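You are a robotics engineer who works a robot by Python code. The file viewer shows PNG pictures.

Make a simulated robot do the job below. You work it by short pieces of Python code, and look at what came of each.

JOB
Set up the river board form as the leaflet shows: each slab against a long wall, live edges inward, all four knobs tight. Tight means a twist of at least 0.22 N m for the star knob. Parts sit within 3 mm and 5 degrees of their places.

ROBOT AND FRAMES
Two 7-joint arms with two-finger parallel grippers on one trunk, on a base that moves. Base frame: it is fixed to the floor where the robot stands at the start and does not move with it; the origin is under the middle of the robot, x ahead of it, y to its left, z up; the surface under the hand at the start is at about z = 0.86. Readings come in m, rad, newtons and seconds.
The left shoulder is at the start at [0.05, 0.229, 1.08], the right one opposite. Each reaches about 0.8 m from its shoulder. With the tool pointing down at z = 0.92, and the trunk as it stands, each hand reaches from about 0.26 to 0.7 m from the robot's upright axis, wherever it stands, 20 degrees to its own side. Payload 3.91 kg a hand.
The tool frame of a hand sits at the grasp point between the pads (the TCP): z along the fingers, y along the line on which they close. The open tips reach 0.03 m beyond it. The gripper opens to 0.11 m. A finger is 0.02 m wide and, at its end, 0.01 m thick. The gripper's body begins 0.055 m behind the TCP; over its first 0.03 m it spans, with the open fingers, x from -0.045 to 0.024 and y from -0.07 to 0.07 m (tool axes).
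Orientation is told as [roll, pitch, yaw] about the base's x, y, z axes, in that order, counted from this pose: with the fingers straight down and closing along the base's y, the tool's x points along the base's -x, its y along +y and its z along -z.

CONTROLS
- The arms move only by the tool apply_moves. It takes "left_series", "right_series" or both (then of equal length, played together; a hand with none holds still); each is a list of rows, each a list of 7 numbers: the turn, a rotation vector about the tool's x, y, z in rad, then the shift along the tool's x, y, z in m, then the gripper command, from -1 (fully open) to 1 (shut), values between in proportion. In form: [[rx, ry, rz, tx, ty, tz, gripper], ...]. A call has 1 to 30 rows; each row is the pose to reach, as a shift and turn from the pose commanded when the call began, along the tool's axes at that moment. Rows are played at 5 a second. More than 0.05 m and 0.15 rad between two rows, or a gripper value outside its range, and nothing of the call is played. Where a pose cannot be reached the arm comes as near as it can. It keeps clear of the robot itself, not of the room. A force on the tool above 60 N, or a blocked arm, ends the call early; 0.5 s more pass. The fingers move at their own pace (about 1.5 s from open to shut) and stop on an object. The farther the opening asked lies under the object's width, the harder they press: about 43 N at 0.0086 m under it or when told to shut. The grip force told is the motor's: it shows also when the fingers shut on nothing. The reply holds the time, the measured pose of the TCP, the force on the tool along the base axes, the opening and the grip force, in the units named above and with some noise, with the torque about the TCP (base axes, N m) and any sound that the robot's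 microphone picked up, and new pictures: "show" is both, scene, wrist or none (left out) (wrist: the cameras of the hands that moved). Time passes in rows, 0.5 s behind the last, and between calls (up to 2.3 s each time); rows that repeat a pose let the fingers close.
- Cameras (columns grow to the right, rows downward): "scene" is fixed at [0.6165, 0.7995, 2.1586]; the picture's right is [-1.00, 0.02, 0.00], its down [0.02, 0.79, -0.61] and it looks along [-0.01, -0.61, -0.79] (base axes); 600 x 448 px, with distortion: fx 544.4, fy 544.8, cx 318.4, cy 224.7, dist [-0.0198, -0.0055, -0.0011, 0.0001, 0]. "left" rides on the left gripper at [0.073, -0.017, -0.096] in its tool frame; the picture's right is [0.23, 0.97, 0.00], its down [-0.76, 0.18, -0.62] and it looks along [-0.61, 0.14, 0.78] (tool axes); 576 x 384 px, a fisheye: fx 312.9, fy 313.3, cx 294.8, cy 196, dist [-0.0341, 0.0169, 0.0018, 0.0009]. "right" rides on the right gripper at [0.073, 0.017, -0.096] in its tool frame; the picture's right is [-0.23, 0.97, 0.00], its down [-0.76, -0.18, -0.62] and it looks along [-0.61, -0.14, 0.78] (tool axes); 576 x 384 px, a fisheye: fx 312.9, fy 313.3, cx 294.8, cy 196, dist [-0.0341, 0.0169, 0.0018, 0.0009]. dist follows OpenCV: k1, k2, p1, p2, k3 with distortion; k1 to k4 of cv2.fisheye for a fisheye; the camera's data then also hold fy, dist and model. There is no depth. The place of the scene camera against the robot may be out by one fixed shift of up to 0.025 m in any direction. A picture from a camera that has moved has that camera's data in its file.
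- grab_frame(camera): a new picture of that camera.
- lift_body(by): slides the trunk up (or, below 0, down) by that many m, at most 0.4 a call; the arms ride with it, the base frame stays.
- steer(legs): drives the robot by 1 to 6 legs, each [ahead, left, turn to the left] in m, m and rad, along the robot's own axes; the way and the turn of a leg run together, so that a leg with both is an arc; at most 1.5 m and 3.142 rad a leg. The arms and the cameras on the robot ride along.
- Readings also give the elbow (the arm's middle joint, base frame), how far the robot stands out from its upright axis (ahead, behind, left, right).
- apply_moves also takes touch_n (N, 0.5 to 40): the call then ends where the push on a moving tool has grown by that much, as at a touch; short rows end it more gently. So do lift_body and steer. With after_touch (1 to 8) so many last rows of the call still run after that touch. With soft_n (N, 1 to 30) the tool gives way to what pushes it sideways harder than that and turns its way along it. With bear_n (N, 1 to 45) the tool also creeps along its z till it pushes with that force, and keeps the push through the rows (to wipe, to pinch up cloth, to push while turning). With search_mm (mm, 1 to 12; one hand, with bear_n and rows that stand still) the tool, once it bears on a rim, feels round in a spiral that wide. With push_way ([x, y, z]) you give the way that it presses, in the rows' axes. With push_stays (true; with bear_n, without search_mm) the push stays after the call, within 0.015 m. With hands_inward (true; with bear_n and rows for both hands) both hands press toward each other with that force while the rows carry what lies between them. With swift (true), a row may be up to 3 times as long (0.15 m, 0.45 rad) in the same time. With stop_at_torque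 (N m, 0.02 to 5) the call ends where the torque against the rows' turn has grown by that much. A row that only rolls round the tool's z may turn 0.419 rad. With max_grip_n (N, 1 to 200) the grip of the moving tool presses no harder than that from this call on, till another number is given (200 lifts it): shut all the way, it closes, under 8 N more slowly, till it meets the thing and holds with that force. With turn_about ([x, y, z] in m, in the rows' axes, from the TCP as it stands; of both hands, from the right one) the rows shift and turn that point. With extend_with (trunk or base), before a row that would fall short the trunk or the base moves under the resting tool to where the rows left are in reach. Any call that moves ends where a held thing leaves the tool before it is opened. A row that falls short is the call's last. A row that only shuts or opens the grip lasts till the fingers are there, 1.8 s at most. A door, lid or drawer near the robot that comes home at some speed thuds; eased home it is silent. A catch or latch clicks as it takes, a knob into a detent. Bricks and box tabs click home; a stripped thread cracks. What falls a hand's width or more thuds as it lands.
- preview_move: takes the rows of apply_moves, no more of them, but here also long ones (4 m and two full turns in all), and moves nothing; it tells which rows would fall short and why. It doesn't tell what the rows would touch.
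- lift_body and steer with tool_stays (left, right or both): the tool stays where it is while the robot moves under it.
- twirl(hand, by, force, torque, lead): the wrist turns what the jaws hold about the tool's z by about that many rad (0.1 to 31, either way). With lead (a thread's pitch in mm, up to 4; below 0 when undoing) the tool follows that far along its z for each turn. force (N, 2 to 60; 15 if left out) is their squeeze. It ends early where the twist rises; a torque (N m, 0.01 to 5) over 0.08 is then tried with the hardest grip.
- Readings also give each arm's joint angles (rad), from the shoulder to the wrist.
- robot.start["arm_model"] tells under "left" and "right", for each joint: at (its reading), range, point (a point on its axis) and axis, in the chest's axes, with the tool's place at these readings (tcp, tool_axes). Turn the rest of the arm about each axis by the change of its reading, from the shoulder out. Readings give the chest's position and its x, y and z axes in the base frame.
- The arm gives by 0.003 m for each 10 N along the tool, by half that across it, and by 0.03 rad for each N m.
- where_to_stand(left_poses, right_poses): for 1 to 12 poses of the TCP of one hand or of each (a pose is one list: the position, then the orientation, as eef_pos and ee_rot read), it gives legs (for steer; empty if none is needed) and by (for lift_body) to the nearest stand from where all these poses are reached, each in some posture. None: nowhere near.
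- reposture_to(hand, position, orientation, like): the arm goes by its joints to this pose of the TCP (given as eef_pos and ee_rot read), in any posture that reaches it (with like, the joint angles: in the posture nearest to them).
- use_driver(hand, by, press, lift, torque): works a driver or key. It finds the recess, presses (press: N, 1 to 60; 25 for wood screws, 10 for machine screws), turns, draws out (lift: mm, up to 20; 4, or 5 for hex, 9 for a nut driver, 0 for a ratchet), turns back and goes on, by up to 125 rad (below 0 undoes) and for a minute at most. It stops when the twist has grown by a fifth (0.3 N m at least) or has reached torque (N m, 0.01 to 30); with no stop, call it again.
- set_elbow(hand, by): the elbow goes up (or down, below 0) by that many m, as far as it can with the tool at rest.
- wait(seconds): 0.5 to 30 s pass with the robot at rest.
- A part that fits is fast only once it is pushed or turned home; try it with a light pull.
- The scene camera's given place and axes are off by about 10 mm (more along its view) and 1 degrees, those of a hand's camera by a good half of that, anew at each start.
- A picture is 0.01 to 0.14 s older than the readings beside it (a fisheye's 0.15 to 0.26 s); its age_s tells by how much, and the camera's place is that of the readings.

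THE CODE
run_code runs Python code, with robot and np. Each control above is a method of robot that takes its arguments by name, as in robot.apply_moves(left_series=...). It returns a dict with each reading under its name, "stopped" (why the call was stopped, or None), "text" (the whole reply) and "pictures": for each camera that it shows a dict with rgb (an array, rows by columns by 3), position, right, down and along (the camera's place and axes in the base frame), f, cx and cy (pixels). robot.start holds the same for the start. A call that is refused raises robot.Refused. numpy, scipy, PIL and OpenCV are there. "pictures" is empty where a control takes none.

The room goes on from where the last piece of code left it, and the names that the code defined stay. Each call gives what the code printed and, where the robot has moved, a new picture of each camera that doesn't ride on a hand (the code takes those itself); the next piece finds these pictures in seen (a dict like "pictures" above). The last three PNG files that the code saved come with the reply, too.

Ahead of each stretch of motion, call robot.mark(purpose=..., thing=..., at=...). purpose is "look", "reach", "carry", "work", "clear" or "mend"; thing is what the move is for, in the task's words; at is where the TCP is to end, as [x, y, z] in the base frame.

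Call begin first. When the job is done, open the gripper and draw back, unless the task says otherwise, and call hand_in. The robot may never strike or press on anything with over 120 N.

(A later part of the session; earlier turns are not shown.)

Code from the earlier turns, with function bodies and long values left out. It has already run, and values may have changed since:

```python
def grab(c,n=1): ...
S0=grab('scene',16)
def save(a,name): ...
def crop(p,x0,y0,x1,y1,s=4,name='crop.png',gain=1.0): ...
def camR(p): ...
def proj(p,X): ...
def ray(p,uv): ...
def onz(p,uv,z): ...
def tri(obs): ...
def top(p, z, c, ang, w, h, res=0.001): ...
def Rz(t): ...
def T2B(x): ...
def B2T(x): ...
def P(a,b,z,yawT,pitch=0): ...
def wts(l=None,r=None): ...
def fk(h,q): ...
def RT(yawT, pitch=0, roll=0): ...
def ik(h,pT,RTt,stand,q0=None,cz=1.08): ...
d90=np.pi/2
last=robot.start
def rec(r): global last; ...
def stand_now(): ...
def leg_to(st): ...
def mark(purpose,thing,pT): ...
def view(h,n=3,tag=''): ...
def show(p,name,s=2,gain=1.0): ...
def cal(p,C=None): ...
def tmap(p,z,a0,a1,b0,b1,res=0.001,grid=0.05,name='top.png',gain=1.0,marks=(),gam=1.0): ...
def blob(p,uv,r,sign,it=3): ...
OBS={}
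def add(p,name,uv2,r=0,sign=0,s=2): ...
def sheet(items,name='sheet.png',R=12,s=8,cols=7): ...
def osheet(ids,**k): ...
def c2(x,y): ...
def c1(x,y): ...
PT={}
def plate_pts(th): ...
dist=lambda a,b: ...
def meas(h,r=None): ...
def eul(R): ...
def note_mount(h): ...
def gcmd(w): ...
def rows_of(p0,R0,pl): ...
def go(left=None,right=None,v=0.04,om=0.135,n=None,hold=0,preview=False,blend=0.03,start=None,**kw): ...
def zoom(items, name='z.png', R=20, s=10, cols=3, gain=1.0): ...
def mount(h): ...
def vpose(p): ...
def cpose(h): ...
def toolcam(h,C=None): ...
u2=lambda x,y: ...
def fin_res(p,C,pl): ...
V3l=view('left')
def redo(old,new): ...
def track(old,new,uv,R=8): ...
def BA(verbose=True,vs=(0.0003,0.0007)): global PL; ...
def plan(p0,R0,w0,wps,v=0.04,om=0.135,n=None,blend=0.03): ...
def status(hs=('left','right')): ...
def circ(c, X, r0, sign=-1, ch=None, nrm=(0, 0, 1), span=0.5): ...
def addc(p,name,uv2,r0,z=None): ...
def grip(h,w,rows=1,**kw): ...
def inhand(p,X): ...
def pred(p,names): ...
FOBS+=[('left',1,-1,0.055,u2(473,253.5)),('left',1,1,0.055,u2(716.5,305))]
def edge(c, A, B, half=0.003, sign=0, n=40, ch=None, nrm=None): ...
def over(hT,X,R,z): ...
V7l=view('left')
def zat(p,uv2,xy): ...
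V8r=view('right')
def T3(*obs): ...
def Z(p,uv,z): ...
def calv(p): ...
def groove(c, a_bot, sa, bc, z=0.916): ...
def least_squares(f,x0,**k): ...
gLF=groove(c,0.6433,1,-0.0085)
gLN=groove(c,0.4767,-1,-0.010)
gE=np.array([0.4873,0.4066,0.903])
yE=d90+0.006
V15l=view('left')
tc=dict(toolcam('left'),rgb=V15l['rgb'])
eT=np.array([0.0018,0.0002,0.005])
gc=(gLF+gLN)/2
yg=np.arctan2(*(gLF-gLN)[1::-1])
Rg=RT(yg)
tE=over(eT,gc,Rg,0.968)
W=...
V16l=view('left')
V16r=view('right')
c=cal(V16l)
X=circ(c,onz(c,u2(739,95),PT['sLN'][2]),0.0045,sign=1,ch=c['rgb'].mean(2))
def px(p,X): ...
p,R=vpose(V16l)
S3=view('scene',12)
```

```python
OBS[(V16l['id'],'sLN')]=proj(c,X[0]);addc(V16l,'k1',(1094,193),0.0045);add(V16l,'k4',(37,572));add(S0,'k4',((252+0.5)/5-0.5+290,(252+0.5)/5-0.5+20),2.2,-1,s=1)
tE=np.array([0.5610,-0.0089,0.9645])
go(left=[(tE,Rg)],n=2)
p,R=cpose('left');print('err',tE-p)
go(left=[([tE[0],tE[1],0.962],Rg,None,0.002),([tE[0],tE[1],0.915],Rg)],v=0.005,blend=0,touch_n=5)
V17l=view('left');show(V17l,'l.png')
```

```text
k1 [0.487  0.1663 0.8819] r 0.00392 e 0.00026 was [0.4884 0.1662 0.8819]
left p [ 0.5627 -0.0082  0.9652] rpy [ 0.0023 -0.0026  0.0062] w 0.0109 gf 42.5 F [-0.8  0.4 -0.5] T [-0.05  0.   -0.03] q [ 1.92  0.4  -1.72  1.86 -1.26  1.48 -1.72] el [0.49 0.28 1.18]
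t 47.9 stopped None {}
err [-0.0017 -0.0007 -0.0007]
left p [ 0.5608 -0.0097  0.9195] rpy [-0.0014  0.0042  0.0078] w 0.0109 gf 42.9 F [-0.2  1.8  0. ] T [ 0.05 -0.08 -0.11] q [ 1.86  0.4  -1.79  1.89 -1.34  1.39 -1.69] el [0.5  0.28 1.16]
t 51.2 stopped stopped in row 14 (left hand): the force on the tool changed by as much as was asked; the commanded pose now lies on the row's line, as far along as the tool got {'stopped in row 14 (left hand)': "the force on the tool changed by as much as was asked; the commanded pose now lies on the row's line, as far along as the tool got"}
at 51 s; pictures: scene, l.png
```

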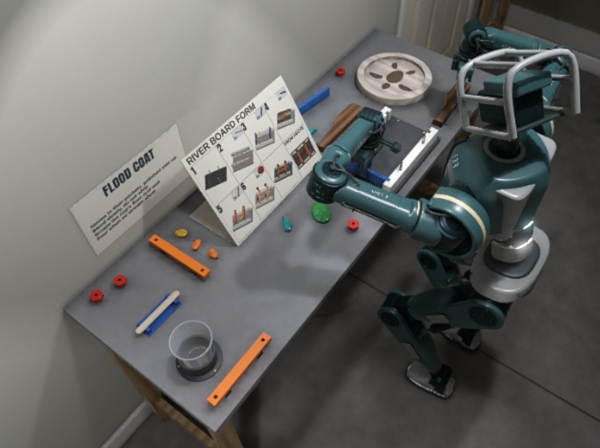

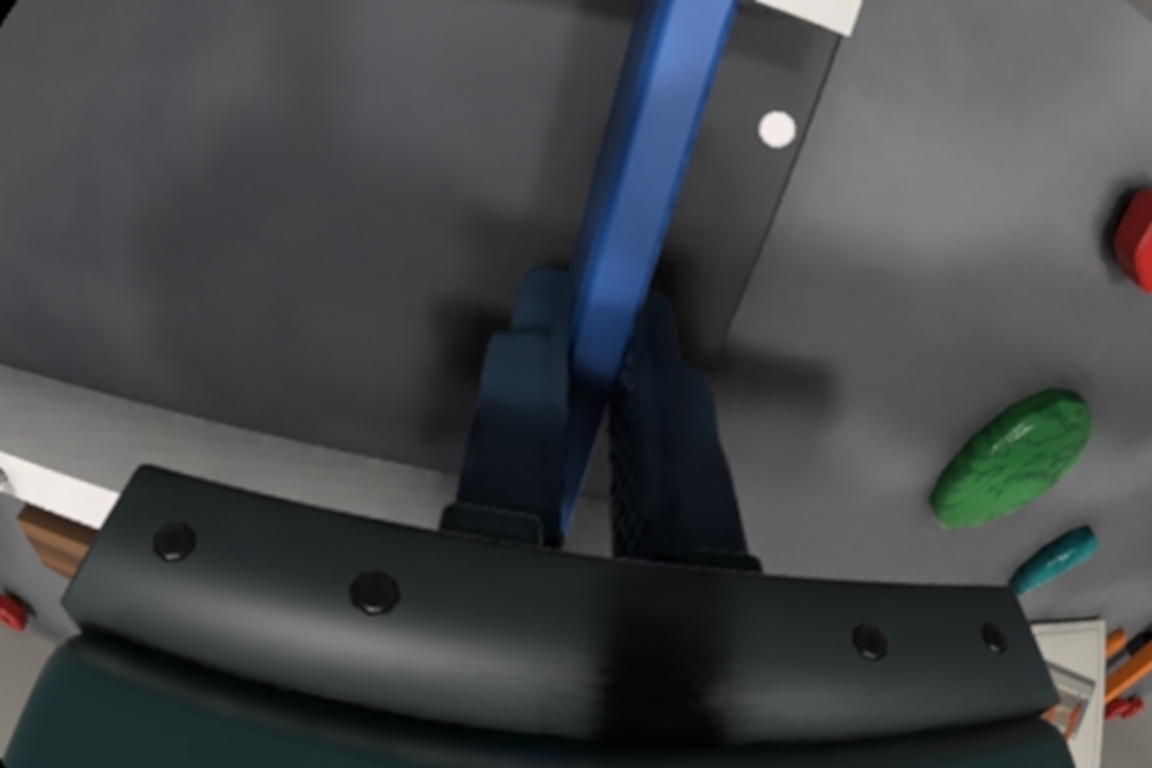

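```python
BA(['k1','k2','k3','k4'])
tmap(S3,0.899,0.68,1.02,-0.50,0.0,0.0005,0.02,'m1.png',gain=1.2)
tmap(S0,0.86,0.38,1.05,-0.85,0.9,0.0013,0.1,'m2.png',gain=1.2)
tmap(V7l,0.899,0.68,1.02,-0.30,0.0,0.0005,0.02,'m3.png',gain=1.2)
print(B2T(last['chest position']))
```

```text
cost 63.6 nobs 83
left [-0.0004 -0.0012  0.002  -0.007  -0.0012 -0.0018] sd [0.0002 0.0007 0.0009 0.0016 0.001  0.0008]
right [ 0.004  -0.0058 -0.0018  0.0016 -0.0192 -0.0054] sd [0.0004 0.0007 0.0009 0.0019 0.0016 0.0011]
scene [ 0.0134 -0.0061  0.0228  0.0181  0.0057  0.0027] sd [0.0041 0.0047 0.0023 0.0029 0.0025 0.0015]
PL [ 0.5596 -0.1347  0.0004  0.0876  0.0701  0.8754  0.949   0.05    0.1575  0.8754  0.1087  0.1647] 
 sd [0.0002 0.0003 0.001  0.0001 0.0001 0.0011 0.0011 0.0002 0.0002 0.0011 0.0003 0.0003]
k1 [0.4881 0.1663 0.8816] [0.0003 0.0004 0.0012]
k2 [0.8964 0.6904 0.8816] [0.0012 0.0011 0.0012]
k3 [0.9124 0.7589 0.8816] [0.0013 0.0011 0.0012]
k4 [ 0.9254 -0.404   0.8724] [0.0033 0.0031 0.0023]
bad [(1, 'bLN', array([ 0.9, -0.2])), (1, 'bLF', array([ 1.1, -1. ])), (1, 'cLN', array([-0.3,  1.3])), (2, 'bLF', array([ 1.1, -0.3]))]
dv big {2: array([ 0.0123, -0.0047, -0.0037, -0.001 , -0.0103,  0.0126]), 3: array([ 0.0087, -0.0037, -0.0034,  0.0002, -0.0131,  0.0168])}
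[ 0.1725 -0.0506  1.0796]
at 51 s; pictures: m1.png, m2.png, m3.png
```

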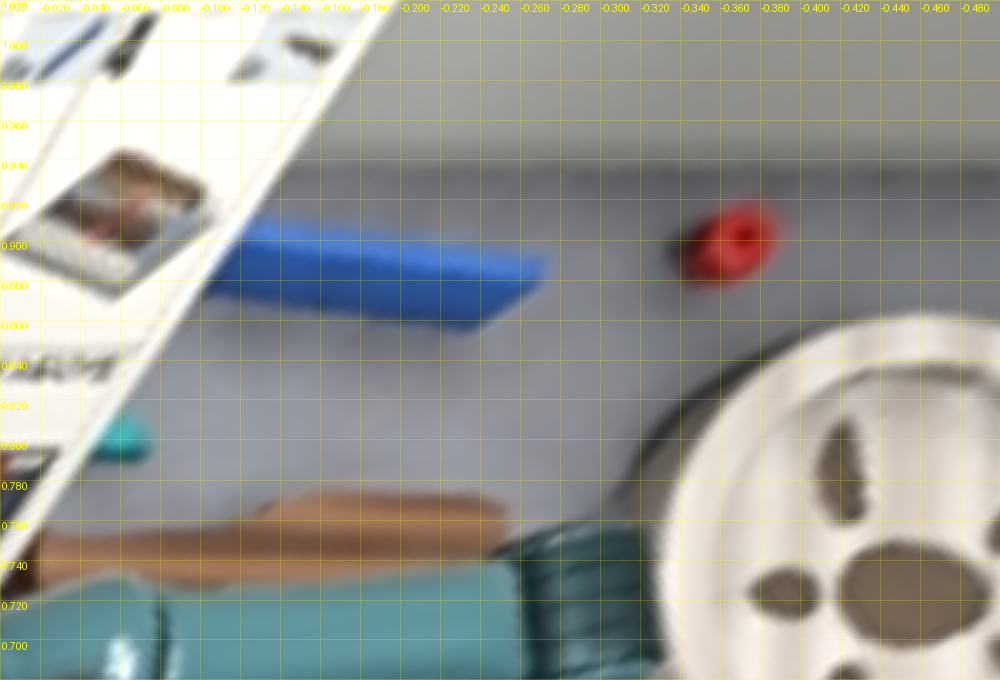

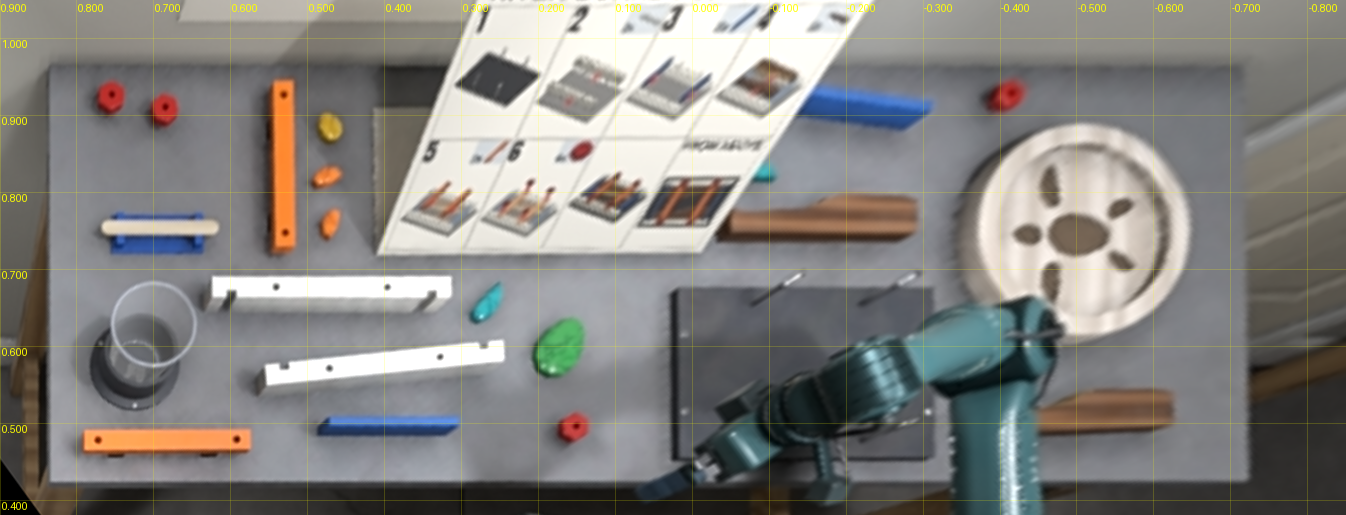

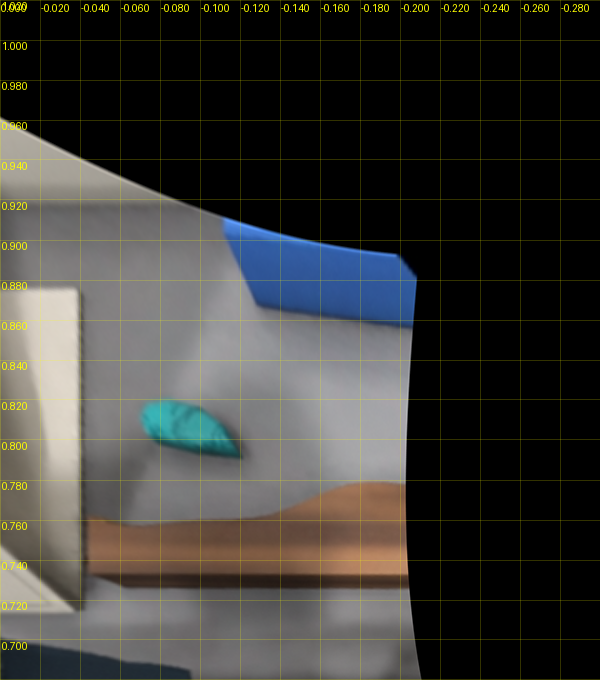

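```python
tc=toolcam('left')
for uv in[(143,465),(1008,588),(62,603),(1059,700)]:
    d=ray(tc,u2(*uv))[0];o=tc['position'];print(uv,o+d*(0.024-o[0])/d[0],o+d*(-0.055-o[2])/d[2])
crop(S0,60,370,180,448,8,'c1.png',1.4)
zoom([(V3l,(50,580)),(S0,(215,465)),(S0,(780,620)),(S3,(850,110))],R=45,s=6,cols=2,gain=1.3)
```

```text
(143, 465) [ 0.024  -0.0537 -0.0567] [ 0.0217 -0.0554 -0.055 ]
(1008, 588) [ 0.024   0.053  -0.0569] [ 0.0215  0.0565 -0.055 ]
(62, 603) [ 0.024  -0.054  -0.0749] [-0.0272 -0.0934 -0.055 ]
(1059, 700) [ 0.024   0.0539 -0.0749] [-0.0272  0.1288 -0.055 ]
at 51 s; pictures: c1.png, z.png
```

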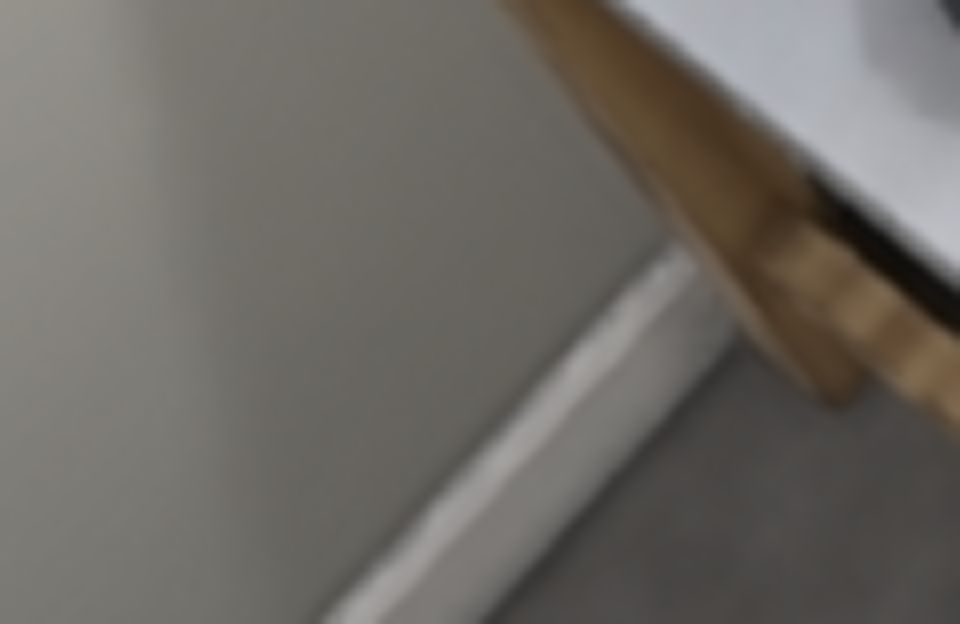

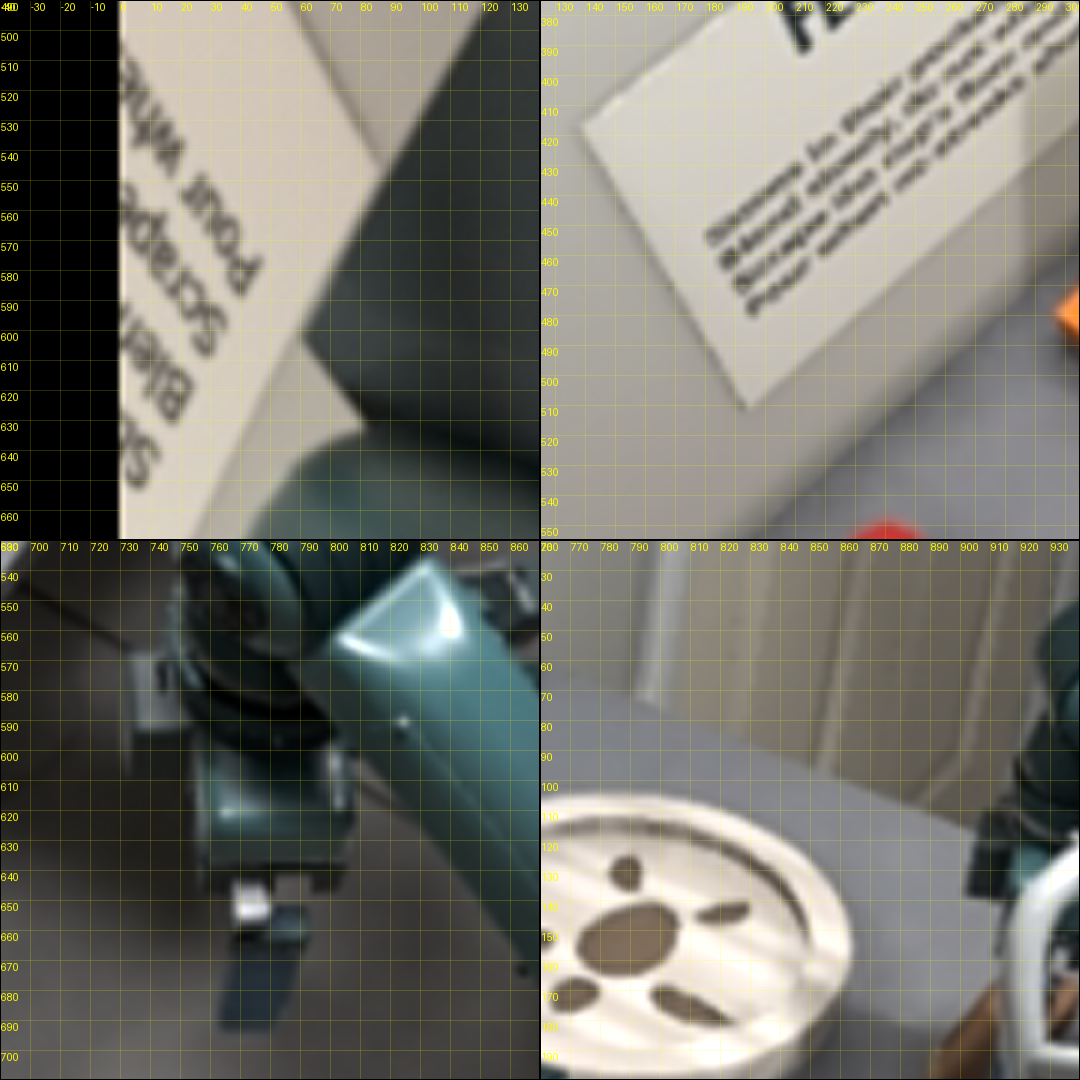

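```python
T3((V3l,(47,576)),(S0,(192.5,480.5)))
T3((V3l,(30,606)),(S0,(186,469.5)))
for xy in[(485,622),(738,345)]: print(onz(cal(S0),((xy[0]+.5)/8-.5+60,(xy[1]+.5)/8-.5+370),0.0))
y2=np.radians(82.3)
for st in[(0.19,-0.05,0.4),(0.2,-0.05,0.35),(0.2,-0.05,0.45),(0.21,0.0,0.35),(0.19,-0.05,0.5)]:
    q=last['right_joint angles'];print(st)
    for pT,y in[((0.7,-0.25,1.0),-d90),((0.896,-0.193,0.96),y2-np.pi),((0.896,-0.193,0.905),y2-np.pi),((0.56,-0.26,0.97),0),((0.56,-0.26,0.97),-np.pi),((0.75,-0.15,0.90),-d90),((0.515,-0.135,0.91),-d90)]:
        q,e,er,el=ik('right',pT,RT(y),st,q);print('  ',pT,q.round(2),round(e,4),round(er,3),el.round(2))
```

```text
[0.9725 0.6661 0.9737] [[-0.5, 0.1], [0.1, 0.2]]
[0.9728 0.6661 0.9991] [[-0.2, 0.0], [0.0, 0.1]]
[0.9477 0.9884 0.    ]
[0.9456 0.8249 0.    ]
(0.19, -0.05, 0.4)
   (0.7, -0.25, 1.0) [ 1.7   1.32 -1.36  1.89 -1.43  1.88 -0.58] 0.0 0.0 [ 0.53 -0.48  1.1 ]
   (0.896, -0.193, 0.96) [ 1.67  0.71 -1.49  0.8  -1.62  1.72 -0.94] 0.0 0.0 [ 0.63 -0.32  1.11]
   (0.896, -0.193, 0.905) [ 1.57  0.73 -1.5   0.84 -1.62  1.62 -0.92] 0.0 0.0 [ 0.63 -0.32  1.08]
   (0.56, -0.26, 0.97) [ 1.72  1.63 -1.36  2.44 -1.3   1.81 -1.91] 0.0 0.0 [ 0.45 -0.53  1.08]
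   (0.56, -0.26, 0.97) [ 1.69  1.63 -1.33  2.44 -1.3   1.81  1.23] 0.0 0.0 [ 0.45 -0.53  1.08]
   (0.75, -0.15, 0.9) [ 1.54  1.02 -1.5   1.69 -1.58  1.62 -0.5 ] 0.0 0.0 [ 0.59 -0.4   1.08]
   (0.515, -0.135, 0.91) [ 1.65  1.1  -1.56  2.51 -1.46  1.59  0.24] 0.0043 0.02 [ 0.57 -0.43  1.09]
(0.2, -0.05, 0.35)
   (0.7, -0.25, 1.0) [ 1.71  1.26 -1.38  1.89 -1.42  1.87 -0.57] 0.0 0.0 [ 0.53 -0.48  1.1 ]
   (0.896, -0.193, 0.96) [ 1.67  0.64 -1.5   0.8  -1.6   1.72 -0.93] 0.0 0.0 [ 0.63 -0.32  1.11]
   (0.896, -0.193, 0.905) [ 1.57  0.67 -1.51  0.84 -1.61  1.62 -0.91] 0.0 0.0 [ 0.63 -0.33  1.08]
   (0.56, -0.26, 0.97) [ 1.72  1.56 -1.36  2.44 -1.29  1.8  -1.88] 0.0 0.0 [ 0.45 -0.53  1.09]
   (0.56, -0.26, 0.97) [ 1.72  1.56 -1.37  2.44 -1.29  1.8   1.26] 0.0 0.0 [ 0.45 -0.53  1.09]
   (0.75, -0.15, 0.9) [ 1.56  0.95 -1.53  1.69 -1.57  1.61 -0.48] 0.0 0.0 [ 0.59 -0.41  1.08]
   (0.515, -0.135, 0.91) [ 1.65  1.03 -1.56  2.51 -1.47  1.59  0.27] 0.0027 0.013 [ 0.58 -0.43  1.09]
(0.2, -0.05, 0.45)
   (0.7, -0.25, 1.0) [ 1.7   1.43 -1.34  1.96 -1.41  1.89 -0.56] 0.0 0.0 [ 0.53 -0.48  1.09]
   (0.896, -0.193, 0.96) [ 1.65  0.85 -1.46  0.98 -1.62  1.74 -0.86] 0.0 0.0 [ 0.64 -0.34  1.1 ]
   (0.896, -0.193, 0.905) [ 1.55  0.87 -1.48  1.01 -1.62  1.63 -0.85] 0.0 0.0 [ 0.64 -0.34  1.08]
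   (0.56, -0.26, 0.97) [ 1.74  1.74 -1.35  2.5  -1.27  1.83 -1.9 ] 0.0 0.0 [ 0.45 -0.53  1.08]
   (0.56, -0.26, 0.97) [ 1.65  1.75 -1.26  2.5  -1.27  1.81  1.24] 0.0 0.0 [ 0.45 -0.53  1.08]
   (0.75, -0.15, 0.9) [ 1.5   1.11 -1.45  1.78 -1.59  1.64 -0.45] 0.0 0.0 [ 0.6  -0.41  1.07]
   (0.515, -0.135, 0.91) [ 1.85  1.13 -1.77  2.51 -1.39  1.53  0.24] 0.0151 0.071 [ 0.59 -0.42  1.12]
(0.21, 0.0, 0.35)
   (0.7, -0.25, 1.0) [ 1.69  1.4  -1.34  1.91 -1.43  1.89 -0.68] 0.0 0.0 [ 0.51 -0.46  1.09]
   (0.896, -0.193, 0.96) [ 1.65  0.79 -1.47  0.92 -1.62  1.74 -0.96] 0.0 0.0 [ 0.62 -0.31  1.1 ]
   (0.896, -0.193, 0.905) [ 1.55  0.81 -1.48  0.95 -1.63  1.63 -0.95] 0.0 0.0 [ 0.62 -0.32  1.08]
   (0.56, -0.26, 0.97) [ 1.74  1.77 -1.36  2.44 -1.3   1.83 -2.08] 0.0 0.0 [ 0.4  -0.5   1.08]
   (0.56, -0.26, 0.97) [ 1.64  1.78 -1.27  2.44 -1.29  1.81  1.05] 0.0 0.0 [ 0.4  -0.5   1.08]
   (0.75, -0.15, 0.9) [ 1.5   1.1  -1.44  1.77 -1.59  1.64 -0.55] 0.0 0.0 [ 0.58 -0.39  1.07]
   (0.515, -0.135, 0.91) [ 1.98  1.21 -1.91  2.51 -1.37  1.51  0.05] 0.0188 0.088 [ 0.55 -0.42  1.12]
(0.19, -0.05, 0.5)
   (0.7, -0.25, 1.0) [ 1.68  1.49 -1.32  1.96 -1.42  1.9  -0.58] 0.0 0.0 [ 0.53 -0.48  1.09]
   (0.896, -0.193, 0.96) [ 1.65  0.91 -1.45  0.97 -1.64  1.75 -0.88] 0.0 0.0 [ 0.64 -0.33  1.1 ]
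   (0.896, -0.193, 0.905) [ 1.54  0.93 -1.46  1.01 -1.63  1.64 -0.86] 0.0 0.0 [ 0.63 -0.34  1.08]
   (0.56, -0.26, 0.97) [ 1.75  1.82 -1.35  2.49 -1.28  1.84 -1.93] 0.0 0.0 [ 0.44 -0.52  1.07]
   (0.56, -0.26, 0.97) [ 1.6   1.83 -1.22  2.49 -1.27  1.8   1.2 ] 0.0 0.0 [ 0.44 -0.52  1.09]
   (0.75, -0.15, 0.9) [ 1.46  1.18 -1.41  1.79 -1.6   1.64 -0.47] 0.0 0.0 [ 0.6  -0.41  1.07]
   (0.515, -0.135, 0.91) [ 1.87  1.21 -1.79  2.51 -1.39  1.55  0.21] 0.0166 0.078 [ 0.59 -0.42  1.11]
at 51 s; pictures: none, as the robot has not moved
```

```python
PS=[P(0.896,-0.193,0.905,y2-np.pi),P(0.896,-0.193,0.97,y2-np.pi),P(0.56,-0.26,0.97,-np.pi),P(0.56,-0.26,0.92,-np.pi),P(0.75,-0.15,0.9,-d90),P(0.515,-0.135,0.91,-d90),P(0.515,-0.135,0.98,-d90),P(0.515,-0.5,0.9,-d90),P(0.6,-0.135,0.91,d90)]
o=wts(r=PS)
s=stand_now()
for l in o['legs']: s=s+np.r_[(Rz(s[2])@[l[0],l[1],0])[:2],l[2]]
print(s)
for st in[(0.2,-0.14,0.42)]:
    q=last['right_joint angles'];print(st)
    for pT,y in[((0.7,-0.25,1.0),-d90),((0.896,-0.193,0.96),y2-np.pi),((0.896,-0.193,0.905),y2-np.pi),((0.56,-0.26,0.97),0),((0.75,-0.15,0.90),-d90),((0.515,-0.135,0.98),-d90),((0.515,-0.135,0.91),-d90),((0.515,-0.5,0.9),-d90),((0.55,-0.3,1.0),-np.pi),((0.6,-0.135,0.98),d90),((0.92,-0.4,0.9),-d90)]:
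        q,e,er,el=ik('right',pT,RT(y),st,q);print('  ',pT,q.round(2),round(e,4),round(er,3),el.round(2))
```

```text
legs: [[0.075, 0.0, 0.0], [0.0, 0.0, 0.262]]
by: -0.1
[ 0.2491 -0.0463  0.266 ]
(0.2, -0.14, 0.42)
   (0.7, -0.25, 1.0) [ 1.74  1.13 -1.42  1.91 -1.4   1.83 -0.34] 0.0 0.0 [ 0.59 -0.52  1.11]
   (0.896, -0.193, 0.96) [ 1.68  0.57 -1.54  0.8  -1.57  1.7  -0.79] 0.0 0.0 [ 0.65 -0.36  1.11]
   (0.896, -0.193, 0.905) [ 1.59  0.59 -1.55  0.84 -1.58  1.6  -0.77] 0.0 0.0 [ 0.65 -0.36  1.09]
   (0.56, -0.26, 0.97) [ 1.71  1.29 -1.36  2.45 -1.28  1.76 -1.53] 0.0 0.0 [ 0.55 -0.55  1.1 ]
   (0.75, -0.15, 0.9) [ 1.56  0.81 -1.53  1.63 -1.57  1.61 -0.33] 0.0 0.0 [ 0.63 -0.43  1.08]
   (0.515, -0.135, 0.98) [ 1.8   0.74 -1.44  2.33 -1.25  1.65  0.47] 0.0 0.0 [ 0.63 -0.41  1.14]
   (0.515, -0.135, 0.91) [ 1.66  0.75 -1.58  2.39 -1.49  1.56  0.49] 0.0 0.0 [ 0.64 -0.41  1.1 ]
   (0.515, -0.5, 0.9) [ 1.63  2.37 -1.55  2.45 -1.55  1.65 -1.08] 0.0 0.0 [ 0.24 -0.62  1.07]
   (0.55, -0.3, 1.0) [ 0.2   2.57 -0.06  2.47 -0.7   1.    0.9 ] 0.0 0.0 [ 0.38 -0.5   1.34]
   (0.6, -0.135, 0.98) [-0.59  2.57  0.74  2.1  -0.91  1.1   3.  ] 0.0013 0.011 [ 0.55 -0.41  1.29]
   (0.92, -0.4, 0.9) [-1.15  2.46  0.28  0.72 -0.54  1.27 -1.51] 0.0002 0.001 [ 0.63 -0.41  1.16]
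at 51 s; pictures: scene
```

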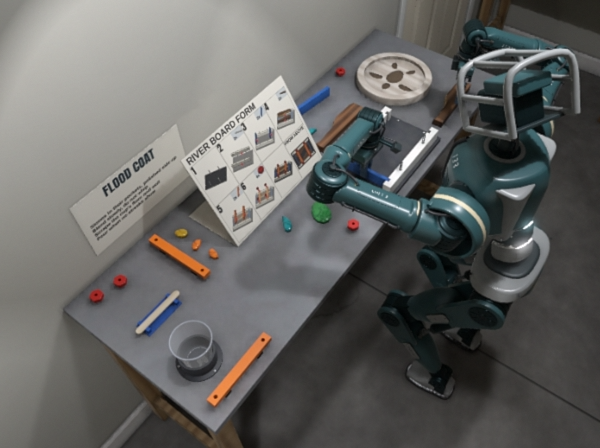

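```python
p,R=cpose('left')
mark('clear','blue end wall',[0.47,0.25,1.02])
grip('left',0.04)
LW=[(p+[0,0,0.075],None,None,0.03),((0.47,0.25,1.02),RT(0.3))]
RW=[((0.48,-0.42,1.015),RT(0.1),0.04),((0.56,-0.265,1.02),RT(-d90))]
go(left=LW,right=RW,preview=True)
go(left=LW,right=RW,hold=2)
V18r=view('right');V18l=view('left');show(V18r,'r.png')
tmap(V18r,0.916,0.44,0.68,-0.31,-0.18,0.0002,0.01,'m1.png')
```

```text
left p [ 0.5594 -0.0108  0.9206] rpy [-0.0014  0.0015  0.0112] w 0.04 gf 0.0 F [-0.1 -0.4  0.1] T [ 0.02 -0.04  0.02] q [ 1.86  0.4  -1.79  1.89 -1.34  1.39 -1.69] el [0.5  0.28 1.16]
t 51.9 stopped None {'left_mean force': [0.11, -0.07, -0.09], 'right_mean force': [0.29, 0.25, -0.01]}
17 every row is in reach
left p [0.4685 0.251  1.02  ] rpy [0.0044 0.0072 0.3027] w 0.04 gf 0.0 F [-0.8 -0.4 -0.3] T [-0.01 -0.01  0.  ] q [ 2.12  1.35 -1.65  2.28 -1.17  1.84 -1.87] el [0.29 0.48 1.13]
right p [ 0.5594 -0.2655  1.0184] rpy [-0.0025 -0.0002 -1.5778] w 0.0402 gf 0.1 F [-0.  -0.8 -0.2] T [ 0.02 -0.01  0.01] q [ 1.78  0.94 -1.38  2.01 -1.3   1.84 -0.44] el [ 0.42 -0.52  1.12]
t 55.8 stopped None {'left_mean force': [-0.3, 0.01, 0.12], 'right_mean force': [-0.02, -0.32, 0.07]}
at 56 s; pictures: scene, r.png, m1.png
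```

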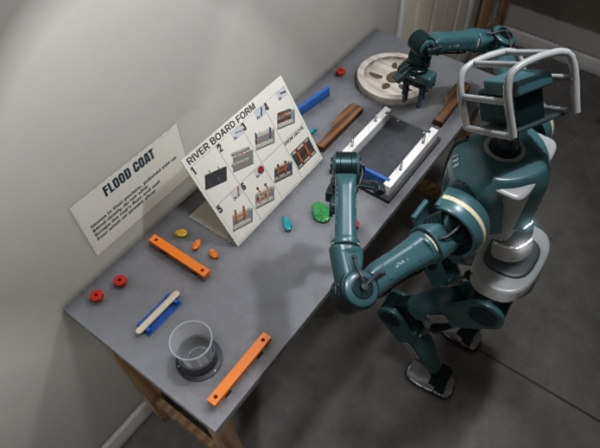

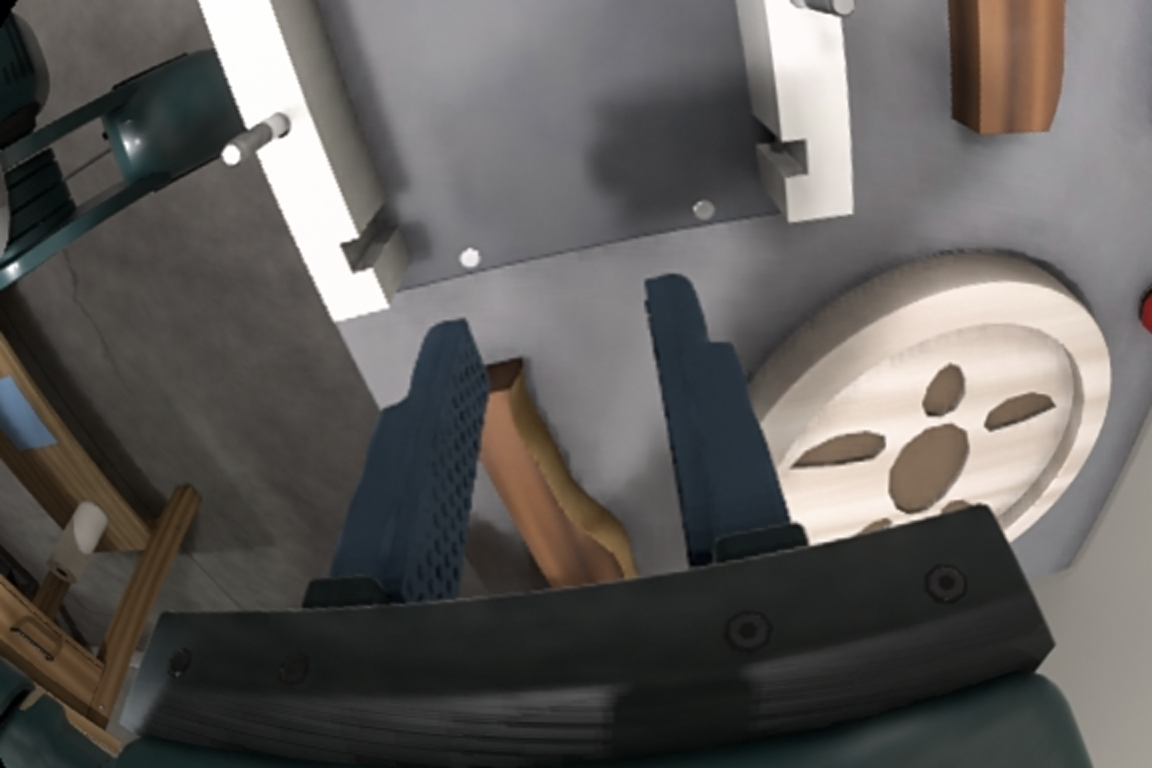

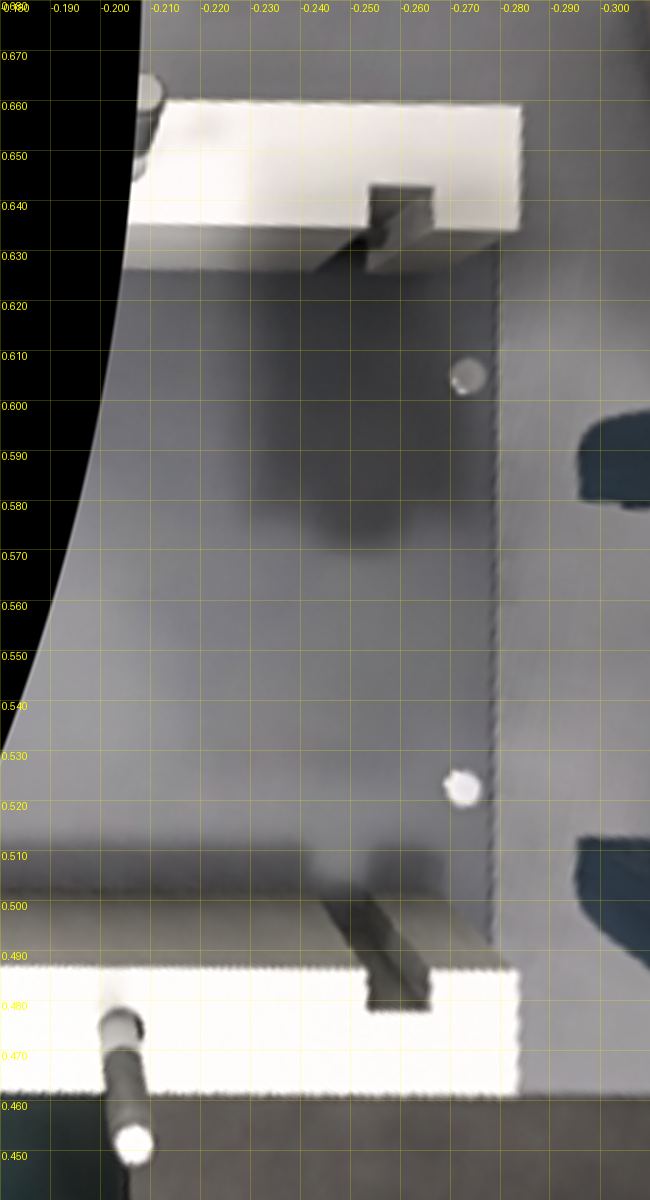

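```python
print(pred(V18r,['sRF','sRN','tRN','tRF','k4']))
def addb(p,n,uv,r0):
    c=cal(p);X=circ(c,onz(c,u2(*uv),PT[n][2]),r0,sign=1,ch=c['rgb'].mean(2));print(n,X,PT[n]);OBS[(p['id'],n)]=proj(c,X[0])
addb(V18r,'sRF',(703,210),0.0045);addb(V18r,'sRN',(470,258),0.0045);addb(V18r,'tRN',(232,155),0.003)
zoom([(V18r,(460,335)),(V18r,(655,290)),(V18r,(842,10))],R=16,s=12,gain=1.4)
addc(V18l,'k1',px(V18l,PT['k1']),0.004) if (0<px(V18l,PT['k1'])).all() else None
BA(['k1','k4'])
c=calv(V18r);print(V18r['dv'])
gRF=groove(c,0.6430,1,-0.2603);gRN=groove(c,0.4778,-1,-0.2598)
show(V18l,'l.png')
```

```text
{'sRF': array([704.3, 211.6]), 'sRN': array([470.4, 262.4]), 'tRN': array([229.4, 159.5]), 'tRF': array([839.3,   1.8]), 'k4': array([1170. ,  316.5])}
sRF (array([ 0.6095, -0.2912,  0.8754]), np.float64(0.004225108698530885), np.float64(0.0001792585960718293)) [ 0.6096 -0.2922  0.8754]
sRN (array([ 0.51  , -0.2901,  0.8754]), np.float64(0.0041169500848639295), np.float64(0.00028642368884630644)) [ 0.5097 -0.2922  0.8754]
tRN (array([ 0.4732, -0.2036,  0.949 ]), np.float64(0.0031650873030882785), np.float64(0.00012622825213391865)) [ 0.472  -0.2048  0.949 ]
k1 [0.4866 0.1664 0.8816] r 0.00403 e 0.00023 was [0.4881 0.1663 0.8816]
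cost 73.7 nobs 87
left [-0.0005 -0.0011  0.0027 -0.007  -0.0015 -0.0015] sd [0.0002 0.0007 0.0009 0.0016 0.001  0.0008]
right [ 0.0035 -0.0053 -0.0014 -0.0002 -0.0214 -0.0045] sd [0.0003 0.0007 0.0009 0.0018 0.0015 0.0011]
scene [ 0.0131 -0.0061  0.0234  0.0185  0.0057  0.003 ] sd [0.004  0.0047 0.0022 0.0029 0.0025 0.0015]
PL [ 0.5597 -0.1343  0.0005  0.0875  0.07    0.8749  0.9484  0.05    0.1573  0.8748  0.1087  0.1646] 
 sd [0.0002 0.0002 0.0009 0.0001 0.0001 0.0011 0.0011 0.0001 0.0002 0.0011 0.0003 0.0003]
k1 [0.488  0.1667 0.881 ] [0.0003 0.0003 0.0011]
k4 [ 0.9253 -0.4031  0.8718] [0.0033 0.003  0.0022]
bad [(1, 'bLN', array([ 1.1, -0.3])), (1, 'bLF', array([ 0.9, -1. ])), (1, 'cLN', array([-0.2,  1.4])), (2, 'bLF', array([ 1.1, -0.3])), (3, 'cRF', array([-0.9,  0.6])), (9, 'cRN', array([1. , 0.8]))]
dv big {2: array([ 0.0128, -0.005 , -0.004 , -0.001 , -0.01  ,  0.0125]), 3: array([ 0.0096, -0.0047, -0.003 ,  0.0022, -0.011 ,  0.016 ])}
[ 0.      0.0003 -0.0001  0.0003 -0.0002  0.0003]
groove a 0.6428 b -0.2605 w 0.0127
groove a 0.4777 b -0.2603 w 0.0126
at 56 s; pictures: z.png, l.png
```

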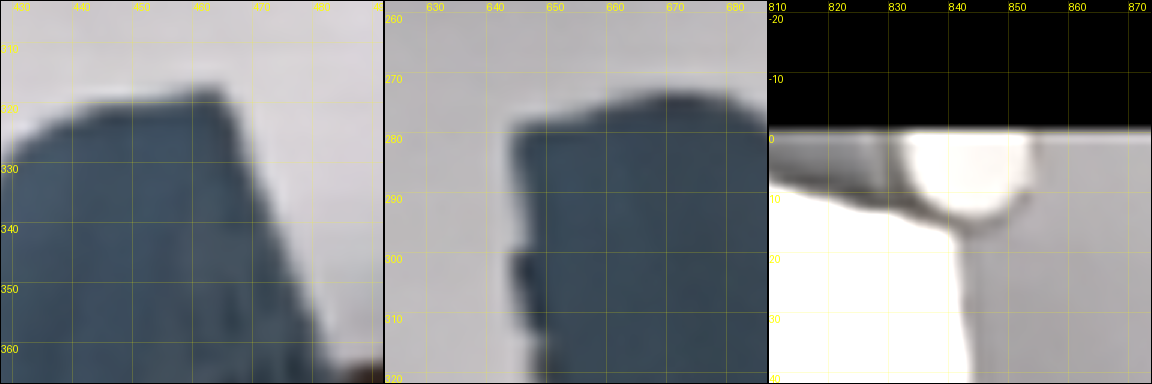

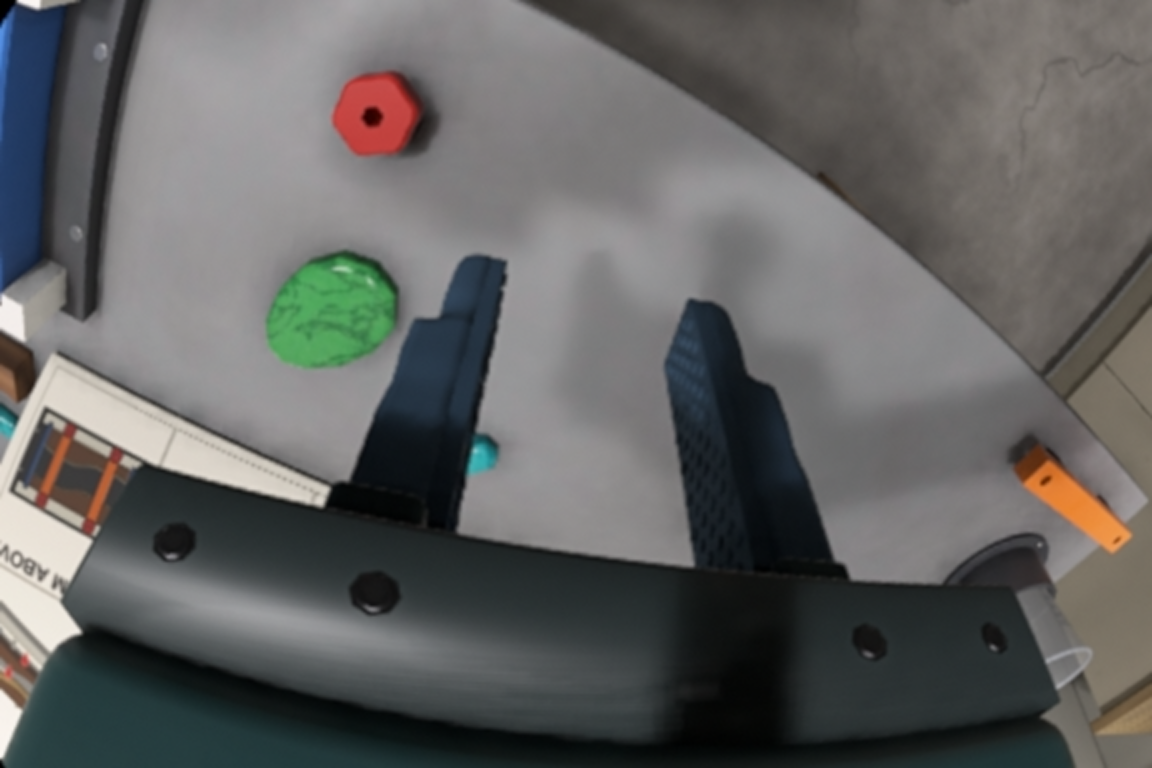

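```python
FOBS+=[('right',1,-1,0.0402,u2(465.5,317)),('right',1,1,0.0402,u2(643.5,278.5))]
add(V18r,'tRF',(843.5,3));add(V18l,'sLN',(100,51),6,1);add(V18l,'sLF',(76,233),5,1)
BA(False)
mark('reach','second blue end wall',[0.896,-0.193,0.903])
r=rec(robot.steer(legs=[leg_to((0.205,-0.06,0.36))]));print(stand_now());status()
RW=[((0.80,-0.17,1.0),RT(y2-np.pi+0.1)),((0.885,-0.175,0.975),RT(y2-np.pi))]
go(right=RW,preview=True)
```

```text
cost 88.8 nobs 90
left [-0.0004 -0.001   0.0022 -0.0073 -0.001  -0.0012] sd [0.0002 0.0007 0.0008 0.0016 0.001  0.0008]
right [ 0.0032 -0.0055 -0.0015  0.0013 -0.0229 -0.0037] sd [0.0003 0.0007 0.0009 0.0017 0.0015 0.0011]
scene [ 0.0151 -0.0069  0.0222  0.0188  0.0069  0.0025] sd [0.004  0.0046 0.0022 0.0028 0.0025 0.0015]
PL [ 0.5597 -0.1344 -0.0001  0.0877  0.0701  0.875   0.9486  0.0501  0.1573  0.8748  0.1087  0.1646] 
 sd [0.0002 0.0002 0.0009 0.0001 0.0001 0.0011 0.001  0.0001 0.0002 0.0011 0.0003 0.0003]
bad [(1, 'bLN', array([ 1.1, -0.5])), (1, 'bLF', array([ 0.8, -1. ])), (1, 'cLN', array([-0.1,  1.3])), (2, 'bLF', array([ 1.1, -0.3])), (9, 'cRN', array([1.4, 0.8])), (30, 'tRF', array([-0.7, -1. ]))]
dv big {2: array([ 0.0122, -0.005 , -0.0035, -0.0005, -0.0115,  0.012 ]), 3: array([ 0.01  , -0.0045, -0.0032,  0.0016, -0.0086,  0.0144])}
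[ 0.2007 -0.0638  0.356 ]
left p [0.3776 0.3222 1.0204] rpy [0.0034 0.0066 0.6554] w 0.04 gf 0.0 F [ 0.1  0.7 -0.1] T [-0.02 -0.01 -0.03] q [ 2.12  1.35 -1.65  2.28 -1.17  1.84 -1.87] el [0.14 0.47 1.13]
right p [ 0.6407 -0.1312  1.0197] rpy [-0.0016  0.     -1.2191] w 0.0402 gf 0.0 F [-0.2  1.   0.2] T [0.02 0.   0.01] q [ 1.78  0.94 -1.38  2.01 -1.3   1.84 -0.44] el [ 0.59 -0.42  1.12]
t 57.5 stopped None {}
9 every row is in reach
at 57 s; pictures: scene
```

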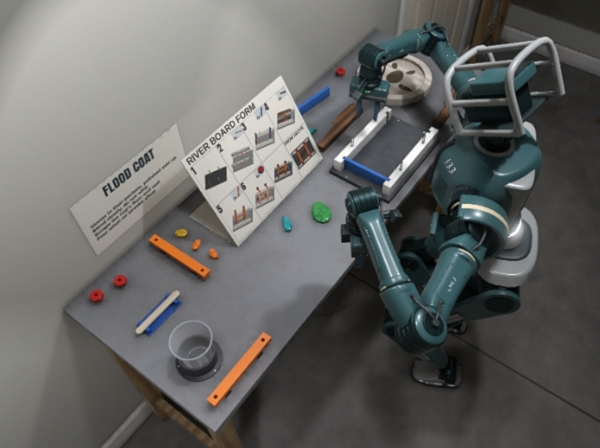

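```python
RW=[((0.80,-0.165,1.0),RT(y2-np.pi+0.1)),((0.888,-0.172,0.97),RT(y2-np.pi))]
go(right=RW,hold=2)
V19r=view('right');show(V19r,'r.png')
tmap(V19r,0.899,0.85,0.95,-0.30,-0.09,0.00016,0.01,'m1.png',gain=1.2)
```

```text
right p [ 0.8868 -0.1724  0.9698] rpy [ 0.0009 -0.0043 -1.7001] w 0.0402 gf 0.0 F [ 0.2  0.3 -0.4] T [ 0.06 -0.02  0.05] q [ 1.67  0.62 -1.48  0.87 -1.61  1.74 -0.83] el [ 0.64 -0.32  1.11]
t 59.7 stopped None {'left_mean force': [0.02, 0.23, 0.1], 'right_mean force': [0.21, -0.32, -0.66]}
at 60 s; pictures: scene, r.png, m1.png
```

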